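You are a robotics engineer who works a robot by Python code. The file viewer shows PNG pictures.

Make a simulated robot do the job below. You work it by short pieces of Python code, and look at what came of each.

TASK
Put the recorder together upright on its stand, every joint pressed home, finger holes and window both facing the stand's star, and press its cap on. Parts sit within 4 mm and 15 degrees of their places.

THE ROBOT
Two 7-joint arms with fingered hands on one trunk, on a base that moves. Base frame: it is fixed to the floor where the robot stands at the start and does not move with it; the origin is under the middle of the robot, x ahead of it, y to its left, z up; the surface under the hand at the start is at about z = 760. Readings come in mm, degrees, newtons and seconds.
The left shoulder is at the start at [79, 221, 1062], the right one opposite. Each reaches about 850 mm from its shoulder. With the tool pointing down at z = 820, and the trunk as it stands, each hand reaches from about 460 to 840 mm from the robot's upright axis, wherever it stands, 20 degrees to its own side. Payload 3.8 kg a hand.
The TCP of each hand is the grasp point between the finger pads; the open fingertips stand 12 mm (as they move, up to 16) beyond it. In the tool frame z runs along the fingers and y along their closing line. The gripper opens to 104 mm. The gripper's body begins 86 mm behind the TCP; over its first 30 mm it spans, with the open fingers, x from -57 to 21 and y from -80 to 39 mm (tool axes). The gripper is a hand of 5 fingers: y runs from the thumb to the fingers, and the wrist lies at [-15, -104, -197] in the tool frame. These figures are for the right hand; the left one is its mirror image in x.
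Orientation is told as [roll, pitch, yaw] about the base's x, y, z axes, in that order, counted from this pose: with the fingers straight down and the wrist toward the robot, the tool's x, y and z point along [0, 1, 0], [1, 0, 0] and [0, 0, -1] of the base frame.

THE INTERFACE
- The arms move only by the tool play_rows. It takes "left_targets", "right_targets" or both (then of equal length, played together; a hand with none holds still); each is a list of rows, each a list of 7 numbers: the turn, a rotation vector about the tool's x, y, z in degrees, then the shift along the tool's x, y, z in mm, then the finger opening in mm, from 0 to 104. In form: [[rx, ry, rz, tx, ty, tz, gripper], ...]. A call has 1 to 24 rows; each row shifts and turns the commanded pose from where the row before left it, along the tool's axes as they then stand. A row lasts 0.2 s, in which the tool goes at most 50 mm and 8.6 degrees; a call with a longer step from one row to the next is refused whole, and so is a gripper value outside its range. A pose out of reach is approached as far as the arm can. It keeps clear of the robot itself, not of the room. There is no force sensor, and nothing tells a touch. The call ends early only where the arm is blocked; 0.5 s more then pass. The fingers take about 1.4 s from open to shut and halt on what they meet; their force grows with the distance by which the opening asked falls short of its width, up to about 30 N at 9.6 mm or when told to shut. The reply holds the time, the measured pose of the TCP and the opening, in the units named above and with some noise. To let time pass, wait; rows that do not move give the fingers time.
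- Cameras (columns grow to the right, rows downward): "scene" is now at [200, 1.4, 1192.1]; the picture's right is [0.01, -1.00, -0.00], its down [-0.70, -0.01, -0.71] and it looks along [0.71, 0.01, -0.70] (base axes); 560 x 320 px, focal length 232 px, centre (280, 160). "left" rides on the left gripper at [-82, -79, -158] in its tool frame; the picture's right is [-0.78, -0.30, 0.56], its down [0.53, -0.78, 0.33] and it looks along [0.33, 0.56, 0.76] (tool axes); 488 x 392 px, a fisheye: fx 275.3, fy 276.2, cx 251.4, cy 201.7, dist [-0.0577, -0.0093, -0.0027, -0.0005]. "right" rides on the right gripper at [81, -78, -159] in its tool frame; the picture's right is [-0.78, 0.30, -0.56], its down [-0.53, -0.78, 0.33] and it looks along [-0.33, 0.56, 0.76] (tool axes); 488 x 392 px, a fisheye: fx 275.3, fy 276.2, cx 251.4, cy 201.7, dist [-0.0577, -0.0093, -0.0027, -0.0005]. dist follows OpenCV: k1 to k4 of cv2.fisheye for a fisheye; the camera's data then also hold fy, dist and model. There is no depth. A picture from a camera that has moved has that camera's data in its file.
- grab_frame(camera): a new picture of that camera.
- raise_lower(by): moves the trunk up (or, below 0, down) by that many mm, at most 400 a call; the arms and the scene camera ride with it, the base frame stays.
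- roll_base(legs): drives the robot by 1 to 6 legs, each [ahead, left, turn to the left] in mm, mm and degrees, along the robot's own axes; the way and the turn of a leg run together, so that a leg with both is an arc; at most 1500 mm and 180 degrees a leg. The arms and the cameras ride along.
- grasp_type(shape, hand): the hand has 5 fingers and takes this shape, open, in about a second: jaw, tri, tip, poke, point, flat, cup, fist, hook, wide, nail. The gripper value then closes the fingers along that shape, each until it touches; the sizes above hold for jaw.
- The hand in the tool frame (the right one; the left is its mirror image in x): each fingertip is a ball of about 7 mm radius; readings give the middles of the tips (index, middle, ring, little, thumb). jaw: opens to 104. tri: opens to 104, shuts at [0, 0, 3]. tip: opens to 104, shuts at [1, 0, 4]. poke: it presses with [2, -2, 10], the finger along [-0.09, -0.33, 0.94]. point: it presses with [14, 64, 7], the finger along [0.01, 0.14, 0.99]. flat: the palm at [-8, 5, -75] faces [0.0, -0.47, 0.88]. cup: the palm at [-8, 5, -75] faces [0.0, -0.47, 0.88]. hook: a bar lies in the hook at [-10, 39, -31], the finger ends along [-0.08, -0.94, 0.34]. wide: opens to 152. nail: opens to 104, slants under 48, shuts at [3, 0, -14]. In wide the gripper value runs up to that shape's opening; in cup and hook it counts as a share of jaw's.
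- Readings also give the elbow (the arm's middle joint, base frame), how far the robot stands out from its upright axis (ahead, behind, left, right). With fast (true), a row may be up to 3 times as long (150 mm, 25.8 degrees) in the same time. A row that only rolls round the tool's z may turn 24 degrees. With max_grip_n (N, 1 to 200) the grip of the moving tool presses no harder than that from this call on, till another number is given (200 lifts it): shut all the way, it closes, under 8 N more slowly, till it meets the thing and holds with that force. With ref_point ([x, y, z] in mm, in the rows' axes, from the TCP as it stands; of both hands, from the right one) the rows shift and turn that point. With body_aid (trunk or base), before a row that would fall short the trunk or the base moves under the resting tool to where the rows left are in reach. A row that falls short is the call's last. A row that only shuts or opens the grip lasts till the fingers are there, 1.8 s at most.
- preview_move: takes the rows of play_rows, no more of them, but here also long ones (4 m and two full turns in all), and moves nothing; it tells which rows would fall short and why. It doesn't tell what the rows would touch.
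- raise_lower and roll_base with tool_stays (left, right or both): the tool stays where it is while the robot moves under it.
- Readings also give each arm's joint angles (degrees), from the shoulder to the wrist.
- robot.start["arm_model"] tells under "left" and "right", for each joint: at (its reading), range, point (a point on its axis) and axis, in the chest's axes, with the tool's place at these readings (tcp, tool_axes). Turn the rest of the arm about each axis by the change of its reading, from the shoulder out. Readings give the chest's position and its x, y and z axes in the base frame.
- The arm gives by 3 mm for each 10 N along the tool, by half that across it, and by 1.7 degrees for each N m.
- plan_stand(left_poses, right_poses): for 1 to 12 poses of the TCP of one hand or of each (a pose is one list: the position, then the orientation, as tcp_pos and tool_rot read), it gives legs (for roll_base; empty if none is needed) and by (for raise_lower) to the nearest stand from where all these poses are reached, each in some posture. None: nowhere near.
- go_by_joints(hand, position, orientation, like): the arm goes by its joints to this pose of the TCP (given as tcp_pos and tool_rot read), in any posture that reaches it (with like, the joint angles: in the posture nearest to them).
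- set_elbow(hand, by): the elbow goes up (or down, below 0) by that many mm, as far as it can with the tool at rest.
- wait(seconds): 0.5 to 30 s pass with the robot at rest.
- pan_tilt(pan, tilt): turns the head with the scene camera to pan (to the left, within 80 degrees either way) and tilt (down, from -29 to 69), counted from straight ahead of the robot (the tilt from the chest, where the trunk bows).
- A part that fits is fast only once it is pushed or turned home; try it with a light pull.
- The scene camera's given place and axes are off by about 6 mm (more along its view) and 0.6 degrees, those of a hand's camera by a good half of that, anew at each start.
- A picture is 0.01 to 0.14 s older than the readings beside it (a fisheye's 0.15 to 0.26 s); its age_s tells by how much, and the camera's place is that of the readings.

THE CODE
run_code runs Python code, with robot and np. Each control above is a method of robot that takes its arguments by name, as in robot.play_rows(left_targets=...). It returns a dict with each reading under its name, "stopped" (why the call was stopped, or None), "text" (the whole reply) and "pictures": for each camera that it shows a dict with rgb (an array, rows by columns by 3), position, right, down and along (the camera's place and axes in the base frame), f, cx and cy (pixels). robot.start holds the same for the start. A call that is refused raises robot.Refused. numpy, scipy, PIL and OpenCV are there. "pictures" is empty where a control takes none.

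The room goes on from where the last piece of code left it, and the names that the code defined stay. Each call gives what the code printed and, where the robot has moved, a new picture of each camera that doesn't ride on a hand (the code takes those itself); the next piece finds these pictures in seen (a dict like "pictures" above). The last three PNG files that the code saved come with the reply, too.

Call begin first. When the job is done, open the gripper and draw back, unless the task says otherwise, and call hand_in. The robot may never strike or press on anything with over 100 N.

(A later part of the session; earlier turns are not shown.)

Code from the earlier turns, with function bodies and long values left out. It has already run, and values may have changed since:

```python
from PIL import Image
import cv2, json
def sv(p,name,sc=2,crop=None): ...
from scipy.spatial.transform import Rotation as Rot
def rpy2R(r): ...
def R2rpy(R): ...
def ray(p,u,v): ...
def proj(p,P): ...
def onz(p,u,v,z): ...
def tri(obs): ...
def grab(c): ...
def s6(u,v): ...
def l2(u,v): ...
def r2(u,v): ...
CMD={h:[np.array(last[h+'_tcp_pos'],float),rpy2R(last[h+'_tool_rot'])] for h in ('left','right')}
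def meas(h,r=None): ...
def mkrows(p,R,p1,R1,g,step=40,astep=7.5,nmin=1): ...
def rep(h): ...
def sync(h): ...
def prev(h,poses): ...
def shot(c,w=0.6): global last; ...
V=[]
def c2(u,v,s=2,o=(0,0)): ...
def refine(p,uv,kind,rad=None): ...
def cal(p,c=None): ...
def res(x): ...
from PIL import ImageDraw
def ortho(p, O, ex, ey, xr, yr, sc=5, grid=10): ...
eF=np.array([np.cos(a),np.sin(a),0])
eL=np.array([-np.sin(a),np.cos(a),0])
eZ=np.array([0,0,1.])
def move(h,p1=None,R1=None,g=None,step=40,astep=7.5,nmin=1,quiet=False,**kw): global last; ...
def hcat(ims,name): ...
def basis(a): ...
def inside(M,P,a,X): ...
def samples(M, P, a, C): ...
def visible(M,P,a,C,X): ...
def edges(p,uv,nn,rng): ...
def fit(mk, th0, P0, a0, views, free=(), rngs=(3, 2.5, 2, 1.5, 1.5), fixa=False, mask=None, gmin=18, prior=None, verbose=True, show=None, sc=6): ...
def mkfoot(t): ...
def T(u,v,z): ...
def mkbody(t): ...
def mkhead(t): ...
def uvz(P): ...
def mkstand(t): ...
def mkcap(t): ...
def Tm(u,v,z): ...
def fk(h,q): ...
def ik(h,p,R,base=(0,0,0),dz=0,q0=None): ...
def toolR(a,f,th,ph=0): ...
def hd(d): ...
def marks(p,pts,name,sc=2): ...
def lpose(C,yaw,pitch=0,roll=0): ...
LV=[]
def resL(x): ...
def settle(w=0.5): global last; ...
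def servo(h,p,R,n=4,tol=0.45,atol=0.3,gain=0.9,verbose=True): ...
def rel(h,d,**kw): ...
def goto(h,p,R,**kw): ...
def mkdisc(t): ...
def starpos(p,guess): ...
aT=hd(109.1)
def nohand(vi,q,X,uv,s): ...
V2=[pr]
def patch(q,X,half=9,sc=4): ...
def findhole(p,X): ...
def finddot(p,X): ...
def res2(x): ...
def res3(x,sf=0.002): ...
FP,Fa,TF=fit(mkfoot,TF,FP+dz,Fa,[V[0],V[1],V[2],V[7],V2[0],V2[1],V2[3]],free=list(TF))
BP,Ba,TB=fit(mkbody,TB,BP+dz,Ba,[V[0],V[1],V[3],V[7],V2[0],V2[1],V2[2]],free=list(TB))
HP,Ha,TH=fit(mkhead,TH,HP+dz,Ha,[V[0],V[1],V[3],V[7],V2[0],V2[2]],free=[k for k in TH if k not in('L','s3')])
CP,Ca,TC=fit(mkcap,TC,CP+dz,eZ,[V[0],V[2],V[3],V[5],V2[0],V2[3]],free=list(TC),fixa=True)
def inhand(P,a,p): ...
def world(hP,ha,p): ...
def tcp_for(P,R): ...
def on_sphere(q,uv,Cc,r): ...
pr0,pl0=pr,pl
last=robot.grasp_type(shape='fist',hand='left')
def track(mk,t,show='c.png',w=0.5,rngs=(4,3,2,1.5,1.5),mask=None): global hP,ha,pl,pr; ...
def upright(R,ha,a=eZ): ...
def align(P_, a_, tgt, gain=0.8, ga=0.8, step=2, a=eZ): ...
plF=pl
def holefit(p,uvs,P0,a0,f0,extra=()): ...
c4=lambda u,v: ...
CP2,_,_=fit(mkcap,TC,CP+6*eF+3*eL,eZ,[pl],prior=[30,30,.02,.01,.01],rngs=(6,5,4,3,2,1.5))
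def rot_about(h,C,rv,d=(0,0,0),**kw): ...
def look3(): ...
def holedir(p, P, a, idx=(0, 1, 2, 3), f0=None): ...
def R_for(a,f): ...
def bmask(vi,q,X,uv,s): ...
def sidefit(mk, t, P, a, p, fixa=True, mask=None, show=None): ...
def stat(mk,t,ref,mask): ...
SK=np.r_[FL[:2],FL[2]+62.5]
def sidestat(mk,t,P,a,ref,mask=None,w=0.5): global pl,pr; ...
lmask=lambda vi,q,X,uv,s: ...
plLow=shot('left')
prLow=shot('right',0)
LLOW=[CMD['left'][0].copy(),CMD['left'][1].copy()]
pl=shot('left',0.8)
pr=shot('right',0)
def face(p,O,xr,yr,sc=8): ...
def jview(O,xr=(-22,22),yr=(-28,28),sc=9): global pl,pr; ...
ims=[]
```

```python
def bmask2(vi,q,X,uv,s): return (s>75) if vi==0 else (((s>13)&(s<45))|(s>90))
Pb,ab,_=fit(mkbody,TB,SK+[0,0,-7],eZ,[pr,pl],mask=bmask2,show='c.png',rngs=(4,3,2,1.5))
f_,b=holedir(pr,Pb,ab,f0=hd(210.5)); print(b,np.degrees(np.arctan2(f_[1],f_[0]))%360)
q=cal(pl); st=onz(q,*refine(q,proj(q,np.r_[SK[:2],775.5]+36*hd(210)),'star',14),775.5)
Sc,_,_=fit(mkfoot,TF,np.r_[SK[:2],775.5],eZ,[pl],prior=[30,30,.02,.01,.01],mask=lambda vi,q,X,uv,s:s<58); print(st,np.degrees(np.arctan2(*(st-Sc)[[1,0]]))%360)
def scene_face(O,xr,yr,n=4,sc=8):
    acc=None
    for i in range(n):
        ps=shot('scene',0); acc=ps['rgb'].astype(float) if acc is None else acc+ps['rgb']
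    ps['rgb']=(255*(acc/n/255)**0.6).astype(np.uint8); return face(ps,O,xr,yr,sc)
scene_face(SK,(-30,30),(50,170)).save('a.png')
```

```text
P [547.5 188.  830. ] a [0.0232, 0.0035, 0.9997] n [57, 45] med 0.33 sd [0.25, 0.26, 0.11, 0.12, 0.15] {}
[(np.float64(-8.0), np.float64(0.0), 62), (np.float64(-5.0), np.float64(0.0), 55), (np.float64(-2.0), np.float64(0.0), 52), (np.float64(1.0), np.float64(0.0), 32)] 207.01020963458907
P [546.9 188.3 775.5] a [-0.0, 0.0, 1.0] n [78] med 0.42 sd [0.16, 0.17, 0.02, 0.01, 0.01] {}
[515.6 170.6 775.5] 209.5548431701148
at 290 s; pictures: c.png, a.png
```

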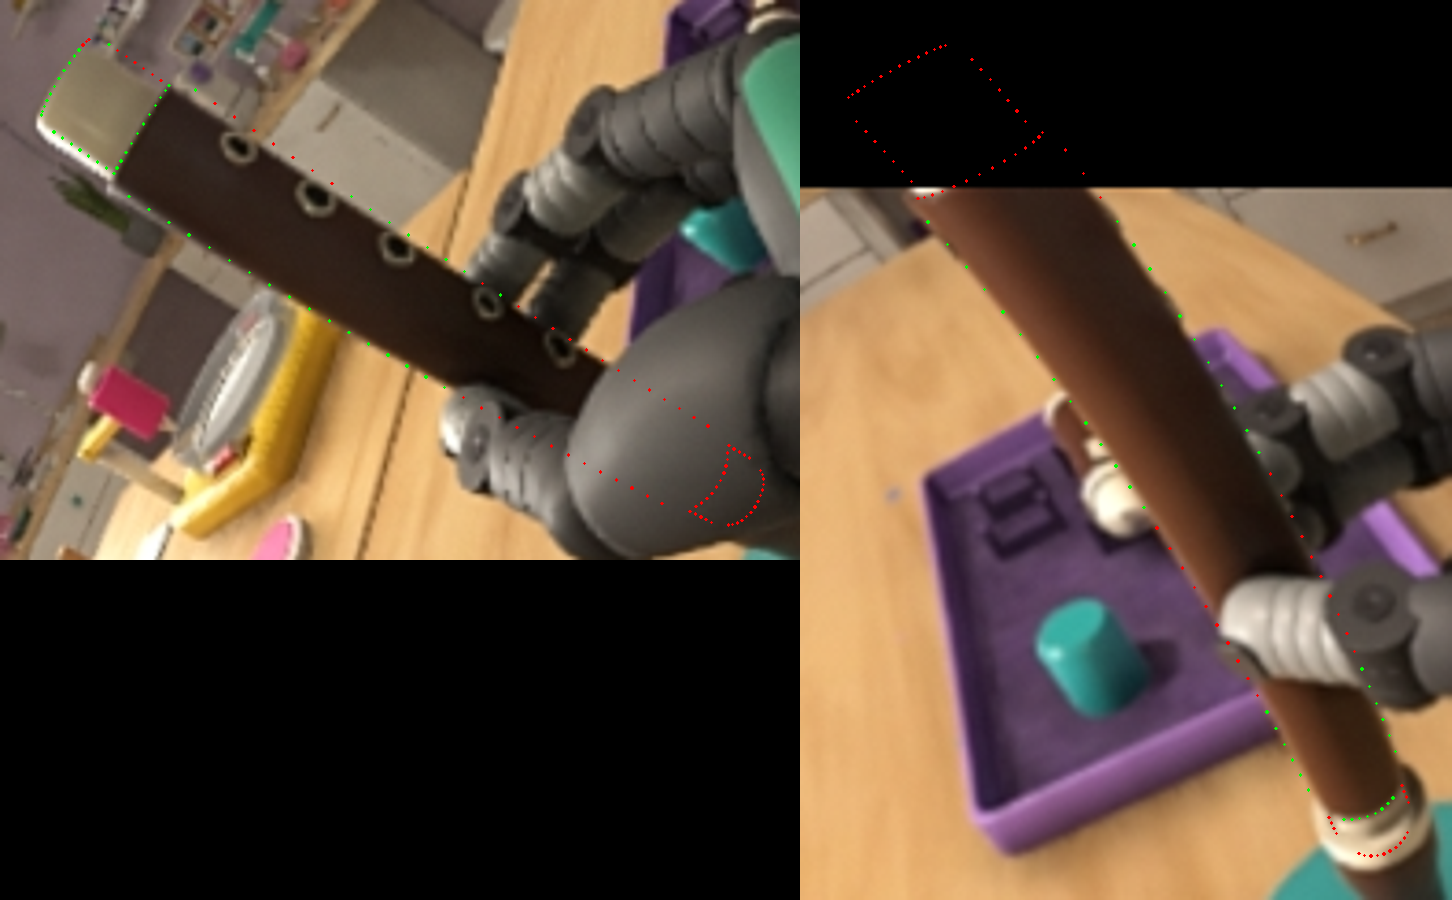

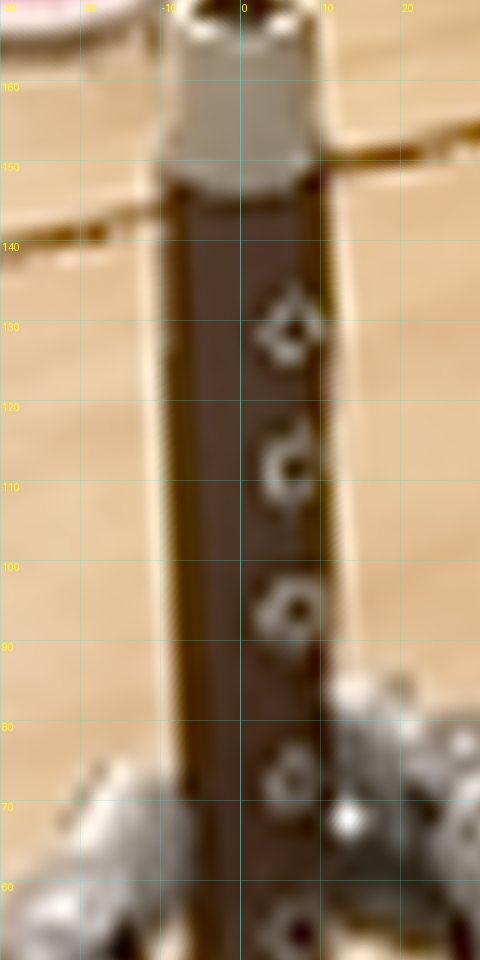

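```python
ims=[]
for d in ([-1.0,-0.8,-3],[0,0,-3],[0,0,-3]):
    rel('right',d,step=1.5,quiet=True); ims.append(jview(SK)); print(last['right_fingertips'])
hcat(ims,'a.png'); sv(pr,'b.png',4,(110,155,350,330))
```

```text
t 291.2 meas [542.3 192.3 898.8] meas-cmd [ 0.5 -2.2  5.6] 18.7
[[7.2, 18.9, 4.1], [-9.5, 18.7, 3.5], [-25.9, -3.5, -65.2], [-37.1, -6.1, -70.9], [1.6, -11.1, 2.7]]
t 292.3 meas [542.5 193.4 897.1] meas-cmd [ 0.7 -1.1  6.9] 18.0
[[9.3, 19.2, 4.1], [-9.5, 19.5, 4.3], [-25.9, -3.5, -65.2], [-37.1, -6.1, -70.9], [1.6, -11.1, 2.7]]
t 293.6 meas [542.  193.  893.5] meas-cmd [ 0.2 -1.5  6.3] 18.9
[[8.7, 19.4, 3.2], [-7.7, 19.1, 3.0], [-25.9, -3.5, -65.2], [-37.1, -6.1, -70.9], [1.6, -9.9, 2.6]]
at 294 s; pictures: scene, a.png, b.png
```

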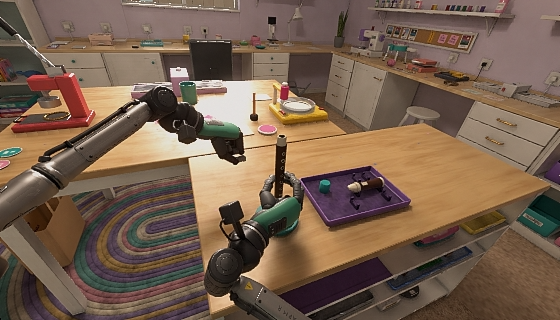

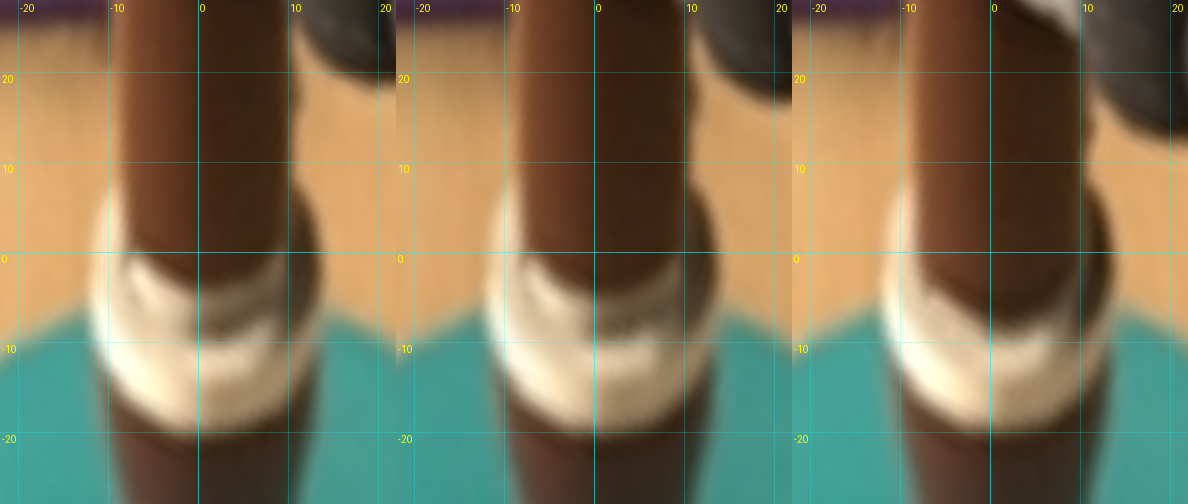

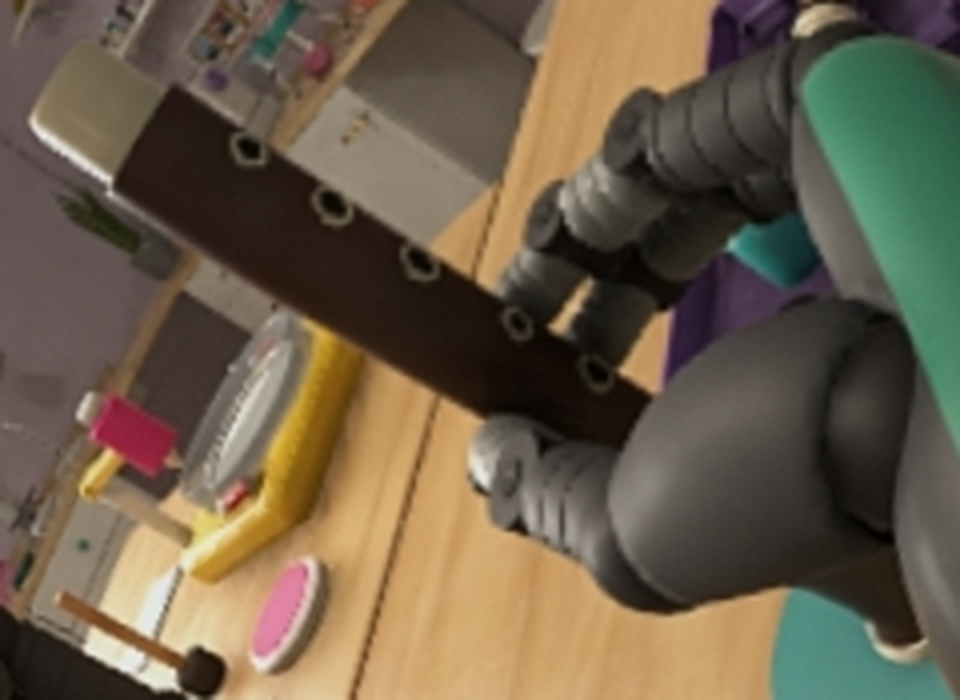

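```python
ims=[]
move('right',max_grip_n=22,quiet=True)
for d in ([0,0,-2.5],[0,0,-2.5]):
    rel('right',d,step=1.25,quiet=True); ims.append(jview(SK)); print(last['right_fingertips'])
hcat(ims,'a.png'); sv(pr,'b.png',4,(110,155,350,330))
```

```text
t 295.3 meas [542.6 192.9 892.1] meas-cmd [ 0.8 -1.6  7.4] 18.1
[[9.7, 19.2, 3.8], [-7.7, 19.1, 3.0], [-25.9, -3.5, -65.2], [-37.1, -6.1, -70.9], [1.2, -10.3, 2.3]]
t 296.3 meas [541.9 193.1 890.9] meas-cmd [ 0.1 -1.4  8.7] 18.1
[[10.4, 19.1, 3.8], [-7.7, 19.1, 3.0], [-25.9, -3.5, -65.2], [-37.1, -6.1, -70.9], [2.0, -10.4, 1.6]]
at 296 s; pictures: scene, a.png, b.png
```

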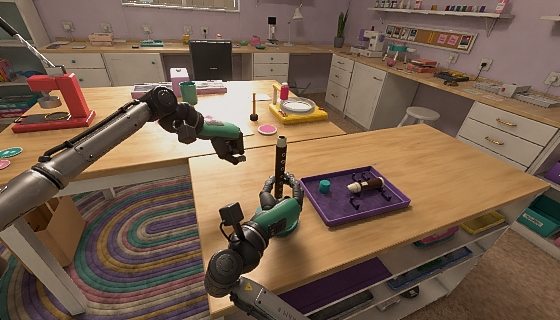

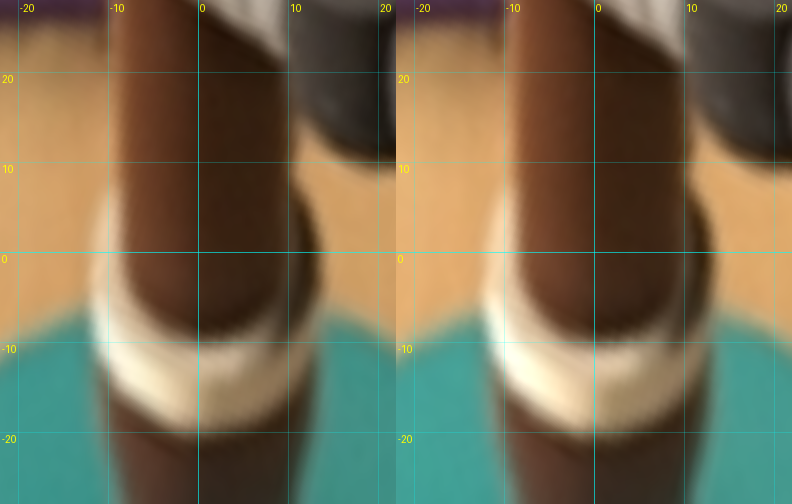

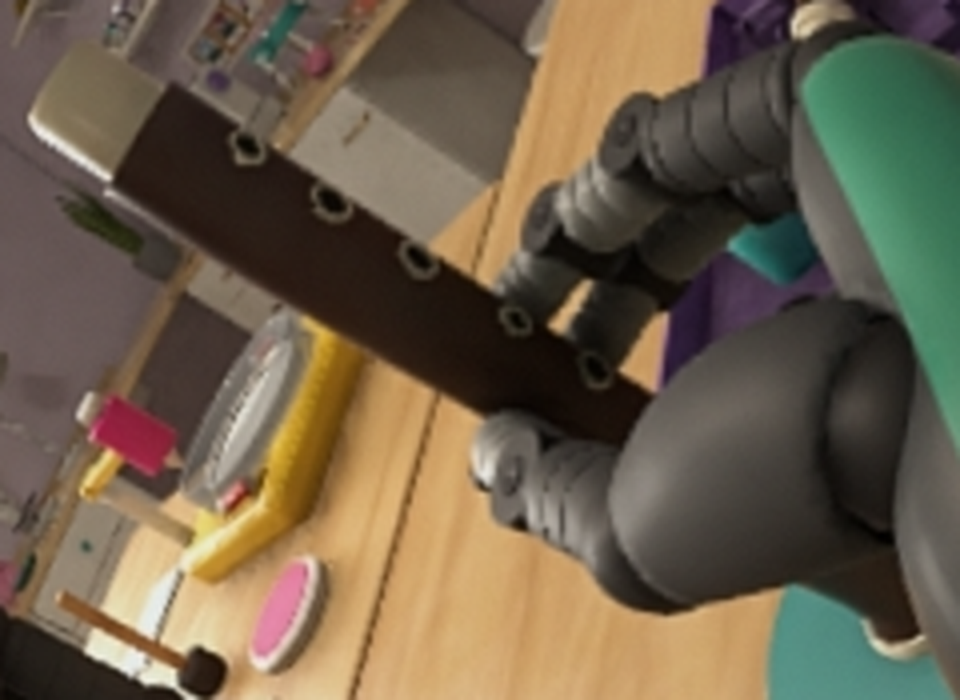

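```python
ims=[]
rel('right',[0,0,-2],step=1,quiet=True); ims.append(jview(SK))
rel('right',[0,0,9],step=2,quiet=True); ims.append(jview(SK))
move('left',*LLOW,step=12,astep=4); pl=shot('left',0.8)
ims.append(face(pl,SK,(-22,22),(-28,28),9)); hcat(ims,'a.png'); sv(pl,'b.png',2)
```

```text
BIG ERR time_s: 297.0
left_tcp_pos: [620.1, 302.2, 875.0]
left_tool_rot: [0.1, -12.1, -54.8]
left_grip_width: 0.0
left_shape: fist
left_fingertips: [[-6.2, -5.1, -58.1], [9.6, -6.8, -57.2], [24.7, -10.2, -63.6], [36.8, -9.4, -66.3], [-20.2, 17.3, -18.6]]
left_joint angles: [89.1, 11.1, -60.1, 49.4, 92.3, -60.9, -42.6]
left_elbow: [234.3, 504.9, 1002.3]
right_tcp_pos: [542.2, 190.8, 890.0]
right_tool_rot: [91.2, -1.2, -82.4]
right_grip_width: 18.1
right_shape: tri
right_fingertips: [[9.2, 19.4, 3.9], [-7.7, 19.1, 3.0], [-25.9, -3.5, -65.2], [-37.1, -6.1, -70.9], [2.0, -10.4, 1.6]]
right_joint angles: [34.6, 9.4, -48.3, 101.2, -70.7, -94.8, 162.2]
right_elbow: [192.4, -20.5, 795.4]
right joints allow a turn about the tool's z of: [30.0, -360.0]
trunk travel left (down, up): [-151.0, 305.0]
robot x, y, heading: [-58.2, 174.4, 14.2]
stands out: [751.0, 349.0, 343.0, 338.0]
chest position: [-22.1, 179.6, 1073.2]
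chest axes: [[0.9419, 0.2358, -0.2392], [-0.2429, 0.97, -0.0004], [0.232, 0.0585, 0.971]]
head pan, tilt: [-13.9, 20.1]
t 297.5 meas [542.2 190.8 890. ] meas-cmd [ 0.4 -3.7  9.8] 18.1
t 299.3 meas [542.9 192.9 893. ] meas-cmd [ 1.1 -1.6  3.8] 18.2
left pos [651.1 313.  842.3] rpy [  0.  -44.8 -50.1] err [0.6 0.7 3.2] aerr [ 0.2  0.1 -0.1] w 0.0 q [ 68.1  10.6 -37.4  49.3 110.2 -46.1 -76.9] stop None
at 302 s; pictures: scene, a.png, b.png
```

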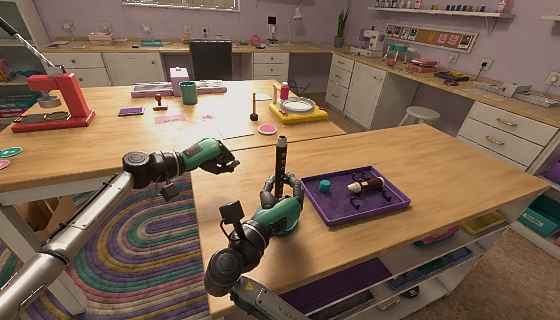

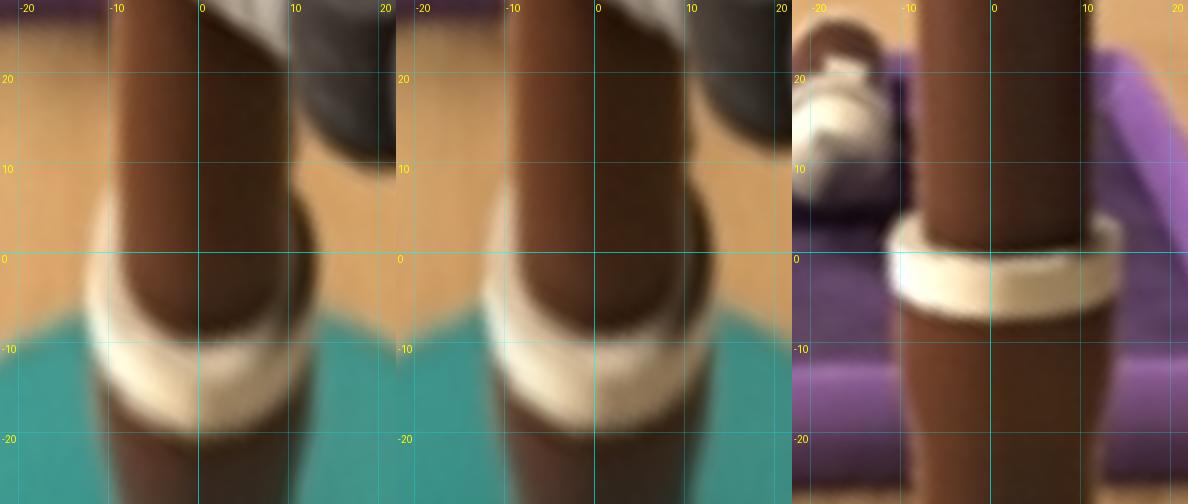

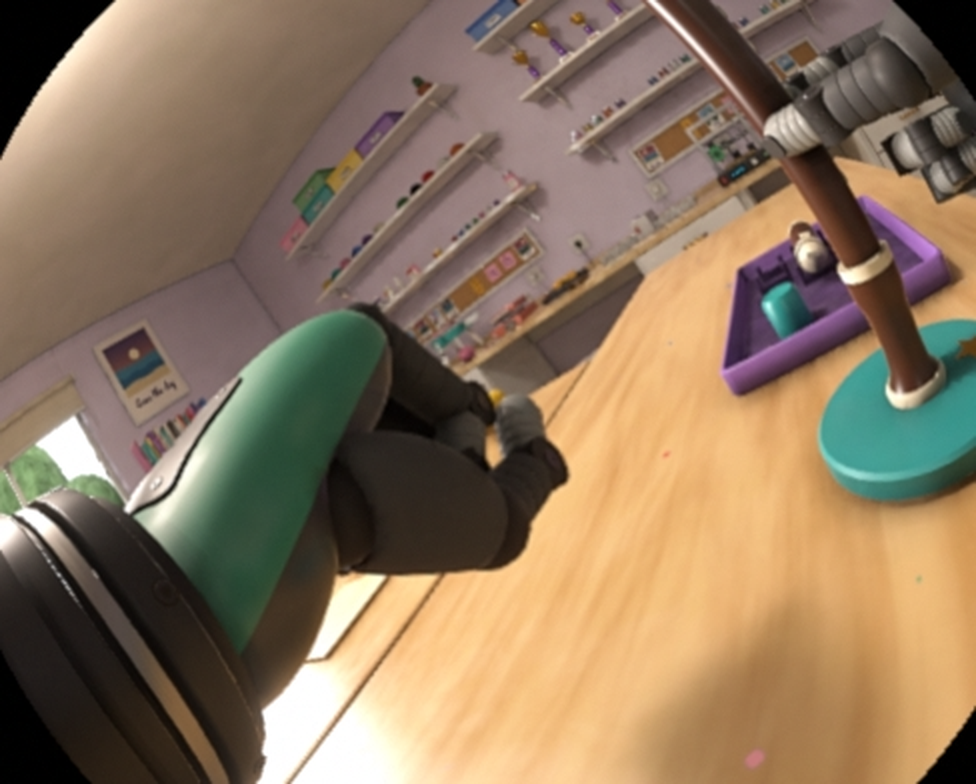

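```python
rel('right',[0,0,2],step=2,quiet=True)
move('right',g=62); settle(0.6); print(last['right_fingertips'])
zt=CMD['right'][1][:,2]
rel('right',-45*zt+[0,0,5],step=10)
pr=shot('right');pl=shot('left',0)
Pb,ab,_=fit(mkbody,TB,SK+[0,0,-13.5],eZ,[pr,pl],mask=lambda vi,q,X,uv,s:(s>60) if vi==0 else s>16,show='c.png',rngs=(4,3,2,1.5))
rel('right',-95*eL+[0,0,35],step=20)
move('right',[610,-10,940],toolR(aT,eZ,40,0),g=42,step=25,astep=6)
move('right',[670,-95,880],rpy2R([0,0,20.5]),step=25)
pr=shot('right'); VH=[pr]; sv(pr,'a.png',2)
```

```text
right pos [543.2 192.9 892.5] rpy [ 90.2  -1.2 -82.3] err [ 1.4 -1.6  1.3] aerr [ 0.2 -0.1 -0. ] w 61.7 q [ 34.6   9.2 -48.  102.1 -70.2 -95.1 160.7] stop None
[[9.3, 38.4, 3.8], [-7.8, 38.4, 4.3], [-25.6, -8.2, -54.8], [-36.6, -8.6, -62.2], [0.3, -38.9, 3.5]]
right pos [498.6 188.1 898. ] rpy [ 90.2  -1.2 -82.3] err [ 1.4 -0.4  1.9] aerr [ 0.2 -0.1 -0. ] w 61.7 q [ 30.5  11.1 -51.3 109.9 -73.3 -99.4 158.1] stop None
P [545.8 188.6 824.2] a [-0.0013, 0.0058, 1.0] n [72, 48] med 0.27 sd [0.36, 0.46, 0.11, 0.19, 0.23] {}
right pos [529.1  99.2 933.6] rpy [ 90.2  -1.2 -82.2] err [0.5 0.4 2.5] aerr [ 0.2 -0.1  0.1] w 61.7 q [ 25.2  20.9 -37.4 122.6 -65.3 -91.2 152.7] stop None
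right pos [610.9 -13.3 942.4] rpy [-39.7  -0.1  18.8] err [ 0.9 -3.3  2.4] aerr [ 0.3  0.  -0.3] w 43.3 q [ 70.   49.  -41.4 107.7  21.8 -99.1  10.1] stop None
right pos [670.7 -95.2 882.7] rpy [ 0.4 -0.1 20.3] err [ 0.7 -0.2  2.7] aerr [ 0.4  0.  -0.2] w 43.3 q [ 62.   53.2 -20.8  77.1  59.8 -76.9  -4. ] stop None
at 317 s; pictures: scene, c.png, a.png
```

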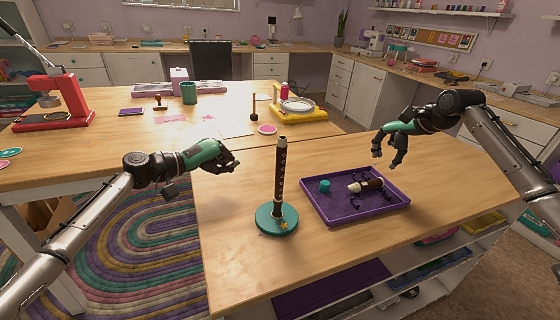

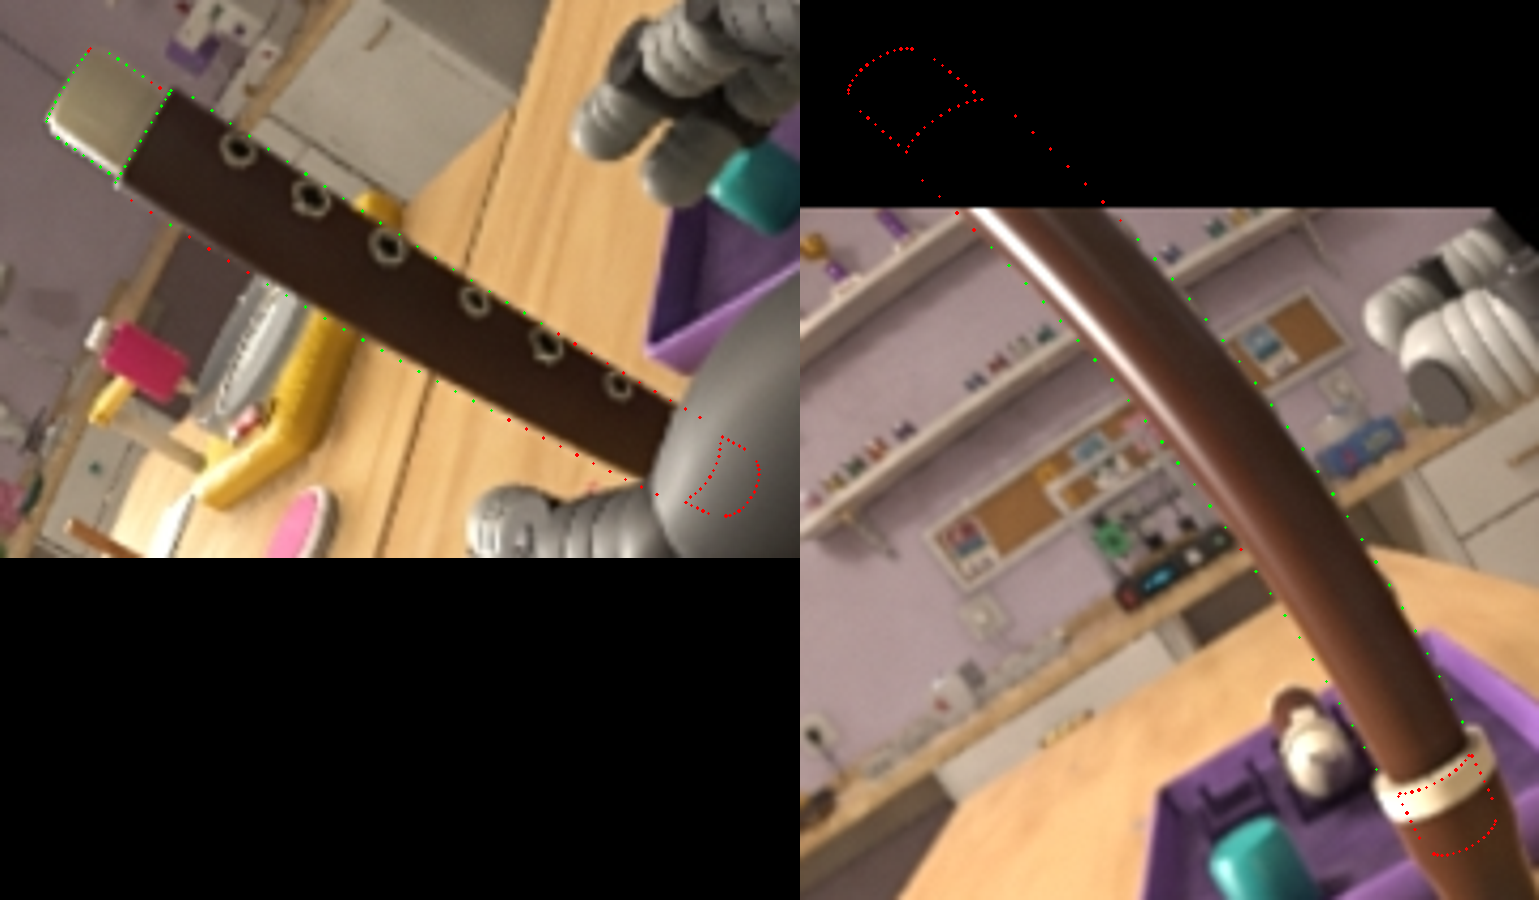

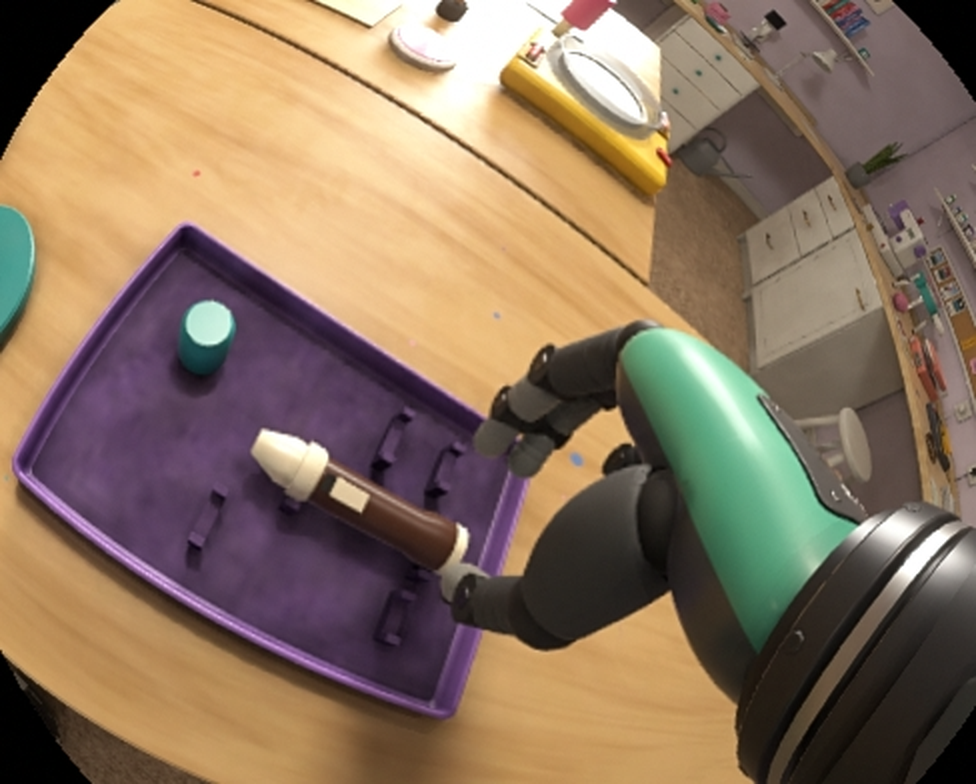

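```python
move('right',[700,-130,880],rpy2R([0,14,30]),step=20); VH.append(shot('right'))
move('right',[690,-120,870],rpy2R([0,-18,20]),step=20); VH.append(shot('right'))
HP2,Ha2,_=fit(mkhead,TH,T(66,62.5,786),hd(110.6),VH,rngs=(5,4,3,2,1.5),show='b.png'); print(uvz(HP2),uvz(HP2+121*Ha2))
def unwrap(p,P,a,f0,r,sr,sc=6):
    q=cal(p); e1=f0-a*(f0@a); e1/=np.linalg.norm(e1); e2=np.cross(a,e1)
    ph=np.arange(-75,75,0.4); s_=np.arange(sr[1],sr[0],-1/sc); PH,S=np.meshgrid(np.radians(ph),s_)
    X=P+S[...,None]*a+r*(np.cos(PH)[...,None]*e1+np.sin(PH)[...,None]*e2); uv=proj(q,X).astype(np.float32)
    im=Image.fromarray(cv2.remap(p['rgb'],uv[...,0],uv[...,1],cv2.INTER_CUBIC)); d=ImageDraw.Draw(im,'RGBA')
    for x in range(-60,61,15):
        u=(x+75)/0.4; d.line([(u,0),(u,im.height)],fill=(0,255,255,200 if x==0 else 70)); d.text((u+2,2),str(x),fill=(255,255,0,255))
    return im
hcat([unwrap(p,HP2,Ha2,eZ,12.7,(45,95)) for p in VH],'a.png')
CP2,_,_=fit(mkcap,TC,CP2,eZ,VH,fixa=True)
```

```text
right pos [ 701.7 -131.8  882.7] rpy [ 0.1 13.8 29.9] err [ 1.7 -1.8  2.7] aerr [ 0.2 -0.1 -0.1] w 43.3 q [ 90.2  39.2 -32.   34.5  54.4 -86.  -31.8] stop None
right pos [ 690.9 -123.   870.9] rpy [  0.1 -18.2  19.7] err [ 0.9 -3.   0.9] aerr [ 0.2 -0.2 -0.3] w 43.3 q [ 43.6  59.1 -10.2  83.3  65.9 -52.7  -7.4] stop None
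P [ 693.9 -123.4  787.3] a [-0.3646, 0.9311, 0.0041] n [84, 106, 86] med 0.23 sd [0.18, 0.13, 0.37, 0.21, 0.56] {}
[ 65.2  61.1 787.3] [-55.7  56.6 787.8]
P [665.1  49.7 765.6] a [0.0, -0.0, 1.0] n [64, 64, 64] med 0.27 sd [0.18, 0.25, 0.52, 0.01, 0.01] {}
at 321 s; pictures: scene, b.png, a.png
```

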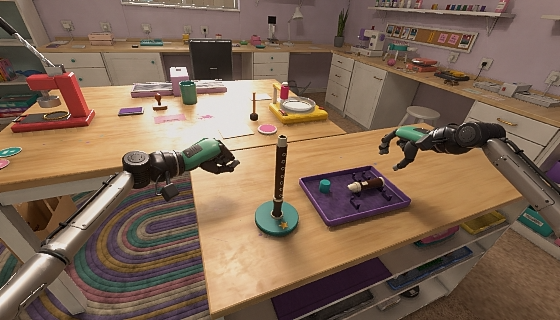

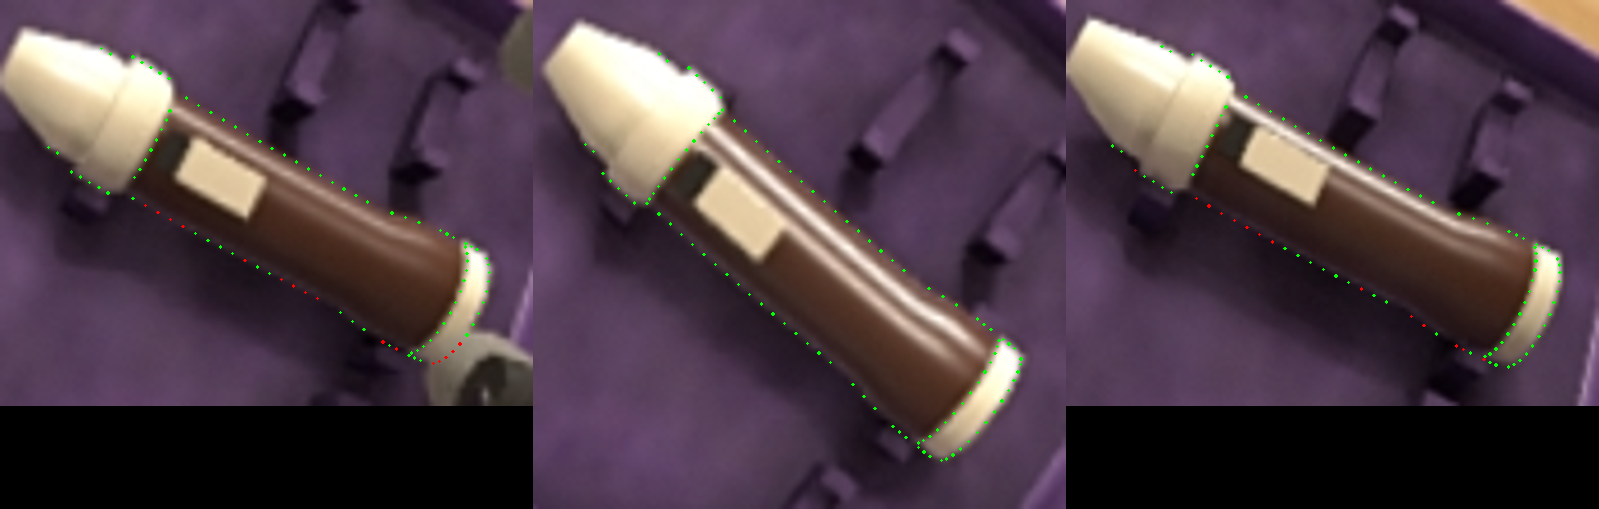

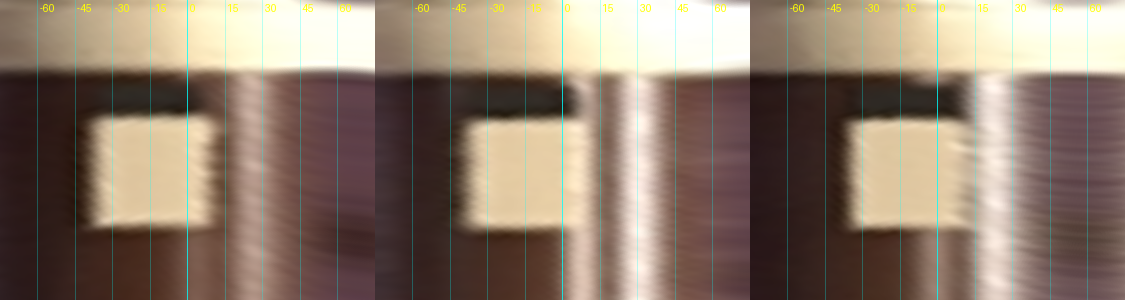

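```python
aH=Ha2*[1,1,0]; aH/=np.linalg.norm(aH)
RH=toolR(aH,eZ,0,-8); GH=HP2+44*aH; GH[2]=787.0; pH=GH-3.2*RH[:,2]
print(ik('right',pH,RH)[:2])
move('right',pH+[0,0,60],RH,g=39,step=20)
move('right',pH+[0,0,26],RH,step=12); servo('right',pH+[0,0,26],RH,gain=0.5,tol=1,atol=0.5,n=3)
pr=shot('right')
hm=lambda vi,q,X,uv,s:s>45
P_,a_,_=fit(mkhead,TH,HP2,aH,[pr],prior=[30,30,.02,3,.02],show='b.png',mask=hm); print(uvz(P_+44*a_)-uvz(GH),uvz(P_+85*a_)-uvz(HP2+85*aH))
sv(pr,'a.png',4,(100,150,330,350))
```

```text
(array([ 49.5,  57.8, -27. ,  80.2,  63.9, -52.4,  -2.4]), np.float64(0.0049781828039725026))
right pos [678.7 -83.9 852.5] rpy [-0.1 -8.2 21.1] err [ 1.2 -1.3  2.3] aerr [-0.  -0.2 -0.3] w 40.0 q [ 51.8  55.2 -18.1  82.6  60.5 -63.5  -3.1] stop None
right pos [677.4 -85.2 819.2] rpy [-0.1 -8.2 21.1] err [-0.1 -2.6  3. ] aerr [-0.  -0.2 -0.3] w 40.0 q [ 48.1  54.4 -18.1  81.6  60.  -59.3  -4.1] stop None
servo 2 at [677.  -83.6 817. ] resid [ 0.5  1.  -0.8] [-0.   0.  -0.2] cmd-meas [ 0.3  2.9 -1.6]
P [ 693.  -123.   787.3] a [-0.353, 0.9356, -0.0] n [33] med 0.13 sd [0.5, 0.27, 0.02, 0.42, 0.02] {}
[-0.8 -0.2  0.3] [-0.8  0.3 -0. ]
at 327 s; pictures: scene, b.png, a.png
```

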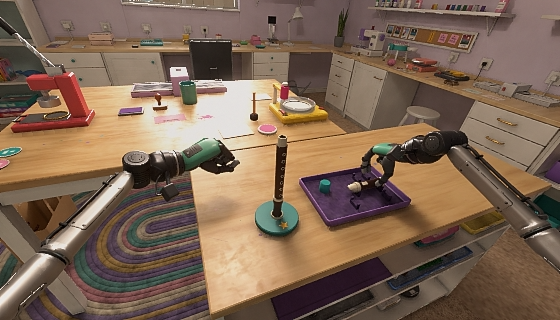

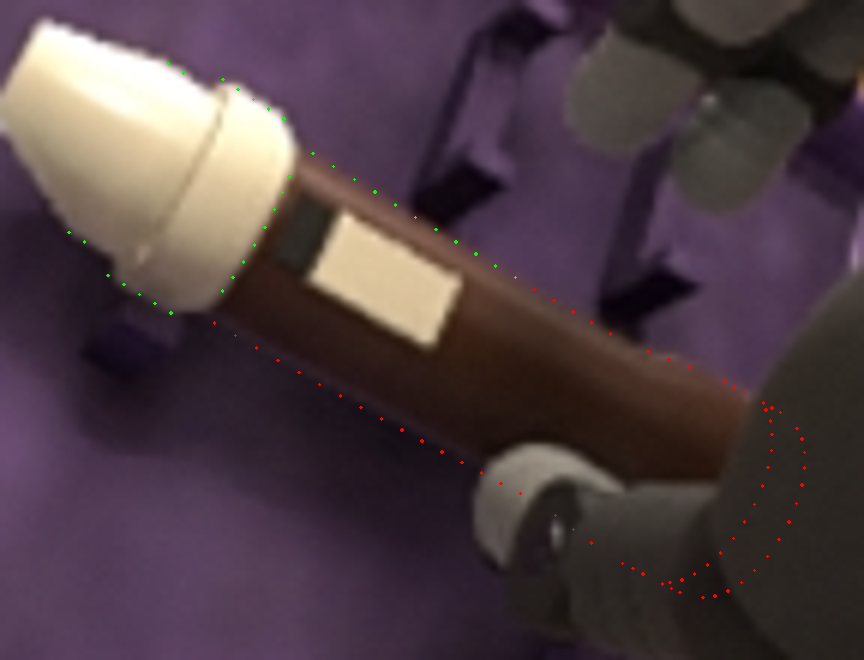

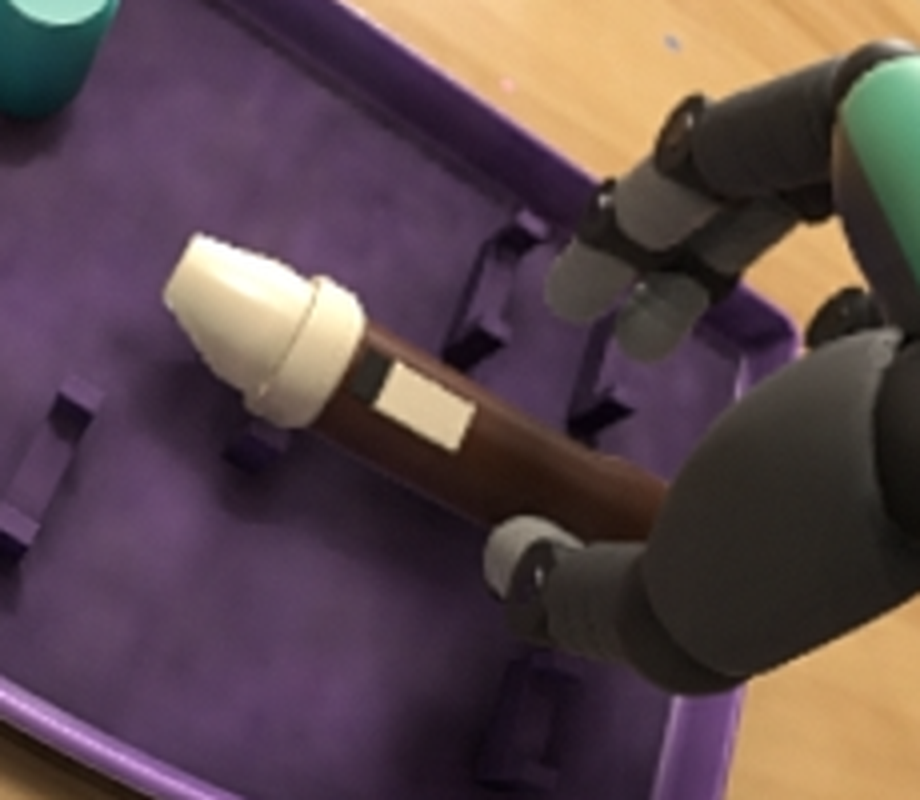

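```python
def guarded(h,d,n,lim=2.2):
    settle(0.5); e0=meas(h)[0]-CMD[h][0]
    for i in range(n):
        rel(h,np.array(d)/n,step=3,quiet=True); settle(0.5); e=meas(h)[0]-CMD[h][0]-e0
        print('  ',meas(h)[0],'extra',e)
        if e[2]>lim: print('contact?'); return False
    return True
GH=GH-4*aH; pH=GH-3.2*RH[:,2]
move('right',CMD['right'][0]-4*aH,g=35,step=2,quiet=True); settle()
d=pH-meas('right')[0]; print(d)
ok=guarded('right',d,4)
pr=shot('right'); P_,a_,_=fit(mkhead,TH,HP2,aH,[pr],prior=[30,30,.02,.5,.02],mask=hm); x=inhand(P_,a_,pr); print(ok,x[0]+40*x[1],x[1]*100,last['right_fingertips'])
sv(pr,'a.png',4,(100,150,330,350))
```

```text
[ -0.5   0.1 -26.4]
   [680.3 -86.6 810.1] extra [ 0.9 -0.1  0.1]
   [679.4 -86.7 804.5] extra [ 0.1 -0.3  1.1]
   [680.8 -87.2 797.8] extra [ 1.6 -0.8  1. ]
   [679.8 -86.5 790.2] extra [ 0.8 -0.1  0. ]
P [ 692.7 -122.   787.3] a [-0.3528, 0.9357, -0.0] n [33] med 0.2 sd [0.52, 0.3, 0.02, 0.46, 0.02] {}
True [ 2.2 -0.9  2.8] [100.    1.6   0.2] [[9.5, 24.1, 3.9], [-8.8, 24.2, 4.5], [-24.4, -7.8, -54.6], [-34.8, -7.6, -62.1], [0.4, -26.0, 3.1]]
at 336 s; pictures: scene, a.png
```

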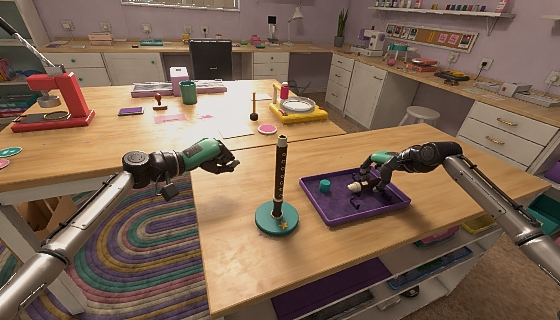

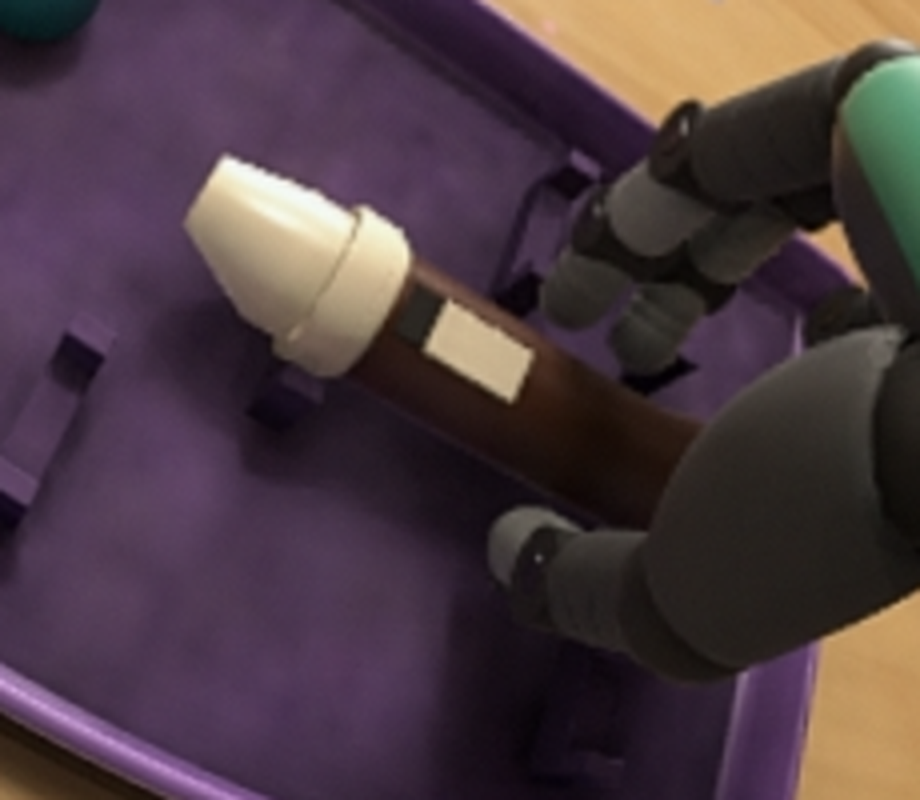

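```python
move('right',g=0,max_grip_n=15); settle(0.8); print(last['right_fingertips'])
pr=shot('right'); prG=pr
P_,a_,_=fit(mkhead,TH,P_,a_,[pr],prior=[30,30,.02,.5,.02],mask=hm); hP,ha=inhand(P_,a_,pr); print(hP+40*ha,ha*100)
i0=Image.fromarray(pr['rgb']).crop((130,170,300,320)).resize((680,600),Image.LANCZOS); u0=unwrap(pr,P_,a_,eZ,12.7,(45,95))
rel('right',[0,0,15],step=3.5); rel('right',[0,0,45],step=12)
pr=shot('right'); print(last['right_fingertips'])
hcat([i0,Image.fromarray(pr['rgb']).crop((130,170,300,320)).resize((680,600),Image.LANCZOS)],'a.png')
hcat([u0,unwrap(pr,*world(hP,ha,pr),eZ,12.7,(45,95))],'b.png')
```

```text
right pos [679.9 -86.5 790.2] rpy [ 0.  -8.  21.6] err [ 1.6 -2.2  1.3] aerr [-0.  -0.1  0.3] w 17.6 q [ 46.5  53.  -18.5  79.2  60.  -56.6  -6.1] stop None
[[9.0, 15.1, 3.4], [-9.3, 16.5, 4.5], [-25.1, -4.7, -64.6], [-36.6, -5.6, -70.4], [0.0, -18.2, 3.0]]
P [ 692.3 -122.6  787.3] a [-0.3519, 0.9361, -0.0] n [31] med 0.16 sd [0.44, 0.25, 0.02, 0.37, 0.02] {}
[ 1.8 -1.4  2.6] [100.    1.7   0.2]
right pos [679.7 -86.8 806.2] rpy [-0.1 -8.  21.6] err [ 1.4 -2.5  2.3] aerr [-0.1 -0.1  0.3] w 18.0 q [ 47.7  53.6 -18.2  79.9  60.3 -58.3  -5.8] stop None
right pos [681.1 -85.9 849.9] rpy [-0.1 -8.  21.6] err [ 2.8 -1.6  1. ] aerr [-0.1 -0.1  0.3] w 18.0 q [ 52.2  54.5 -17.8  81.4  60.7 -63.9  -4.4] stop None
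[[9.0, 15.1, 3.4], [-9.3, 16.5, 4.5], [-25.8, -4.2, -65.6], [-36.6, -5.6, -70.4], [0.0, -18.2, 3.0]]
at 342 s; pictures: scene, a.png, b.png
```

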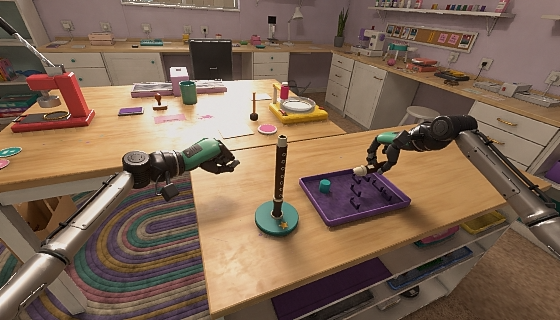

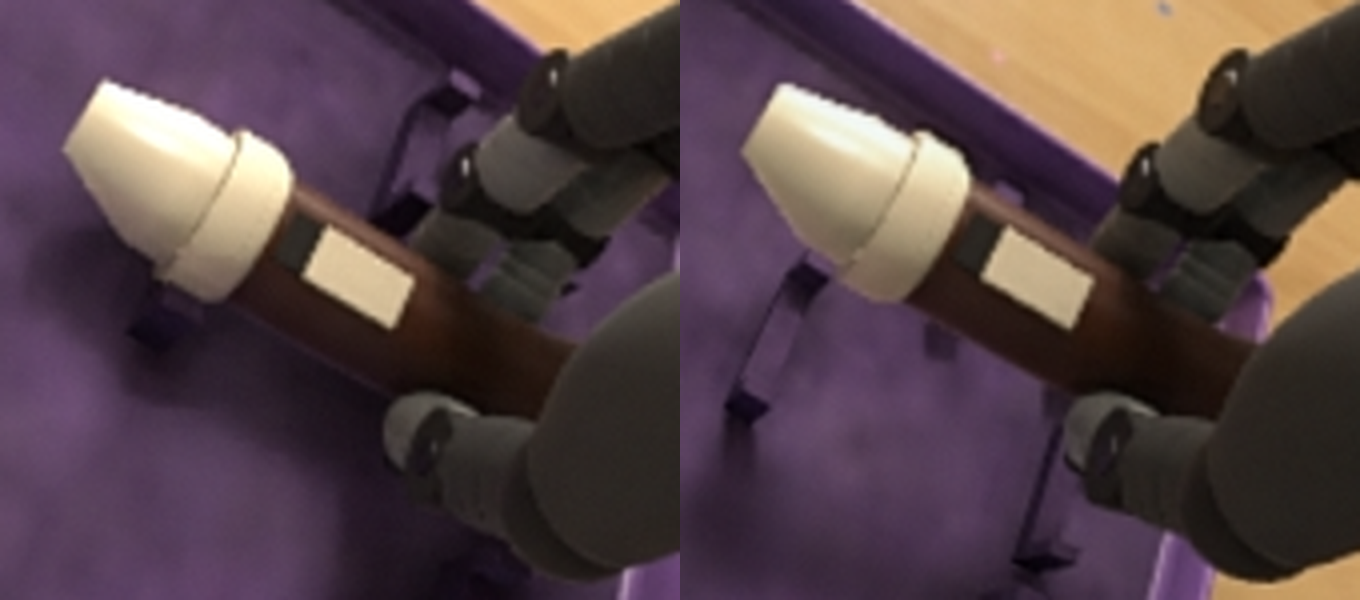

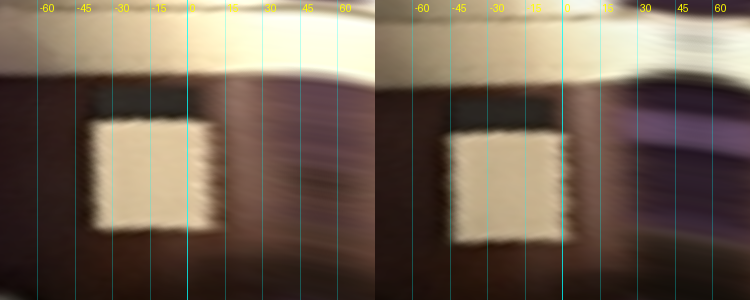

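```python
def cit(p):
    M=np.array([p['right'],p['down'],p['along']]).T; return p['tR'].T@(p['position']-p['tp']),p['tR'].T@M
Rs=V+V2+VH+[pr0,prLow,prG,pr]; Ls=LV+[pl0,plF,plLow,pl]
for ps_ in (Rs,Ls):
    A=np.array([cit(p)[0] for p in ps_]); Rm=Rot.from_matrix([cit(p)[1] for p in ps_]); print(A.mean(0),A.std(0),(Rm*Rm.mean().inv()).as_rotvec(degrees=True).std(0)); print(A.T)
print(robot.grab_frame(camera='right').keys())
for i in range(3):
    p=shot('right'); print(p['tp'],p['position'],cit(p)[0],p['tp']-CMD['right'][0])
```

```text
[  80.7  -78.  -158. ] [0.9 0.8 0.7] [0.1 0.1 0.1]
[[  81.7   79.8   81.6   80.3   81.5   80.    81.1   79.9   78.8   80.9   81.3   80.9   80.7   79.4   80.6   81.    82.5   79.9   82.1   80.1]
 [ -77.8  -78.9  -78.6  -76.9  -77.7  -79.   -77.9  -77.6  -78.7  -76.6  -78.8  -77.9  -78.5  -78.   -79.   -77.7  -76.9  -79.   -76.8  -78.7]
 [-157.9 -159.1 -157.7 -157.5 -159.2 -158.5 -158.7 -157.1 -158.1 -157.7 -157.9 -157.9 -157.1 -157.7 -156.6 -158.6 -157.4 -158.2 -158.2 -159. ]]
[ -83.3  -78.6 -157.4] [1.1 0.8 1. ] [0.  0.1 0. ]
[[ -83.6  -82.1  -83.1  -83.2  -85.7  -81.8  -82.6  -84.1]
 [ -77.7  -79.1  -78.4  -79.4  -78.2  -79.4  -79.5  -77.4]
 [-156.5 -156.8 -157.8 -158.5 -156.1 -156.7 -159.2 -157.4]]
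dict_keys(['stopped', 'text', 'taken', 'pictures'])
[681.1 -86.1 849.7] [558.5 -48.2 996.1] [  80.1  -78.7 -159. ] [ 2.8 -1.8  0.8]
[681.1 -86.1 849.7] [558.5 -48.2 996.1] [  80.1  -78.7 -159. ] [ 2.8 -1.8  0.8]
[681.1 -86.1 849.7] [558.5 -48.2 996.1] [  80.1  -78.7 -159. ] [ 2.8 -1.8  0.8]
at 343 s; pictures: scene
```

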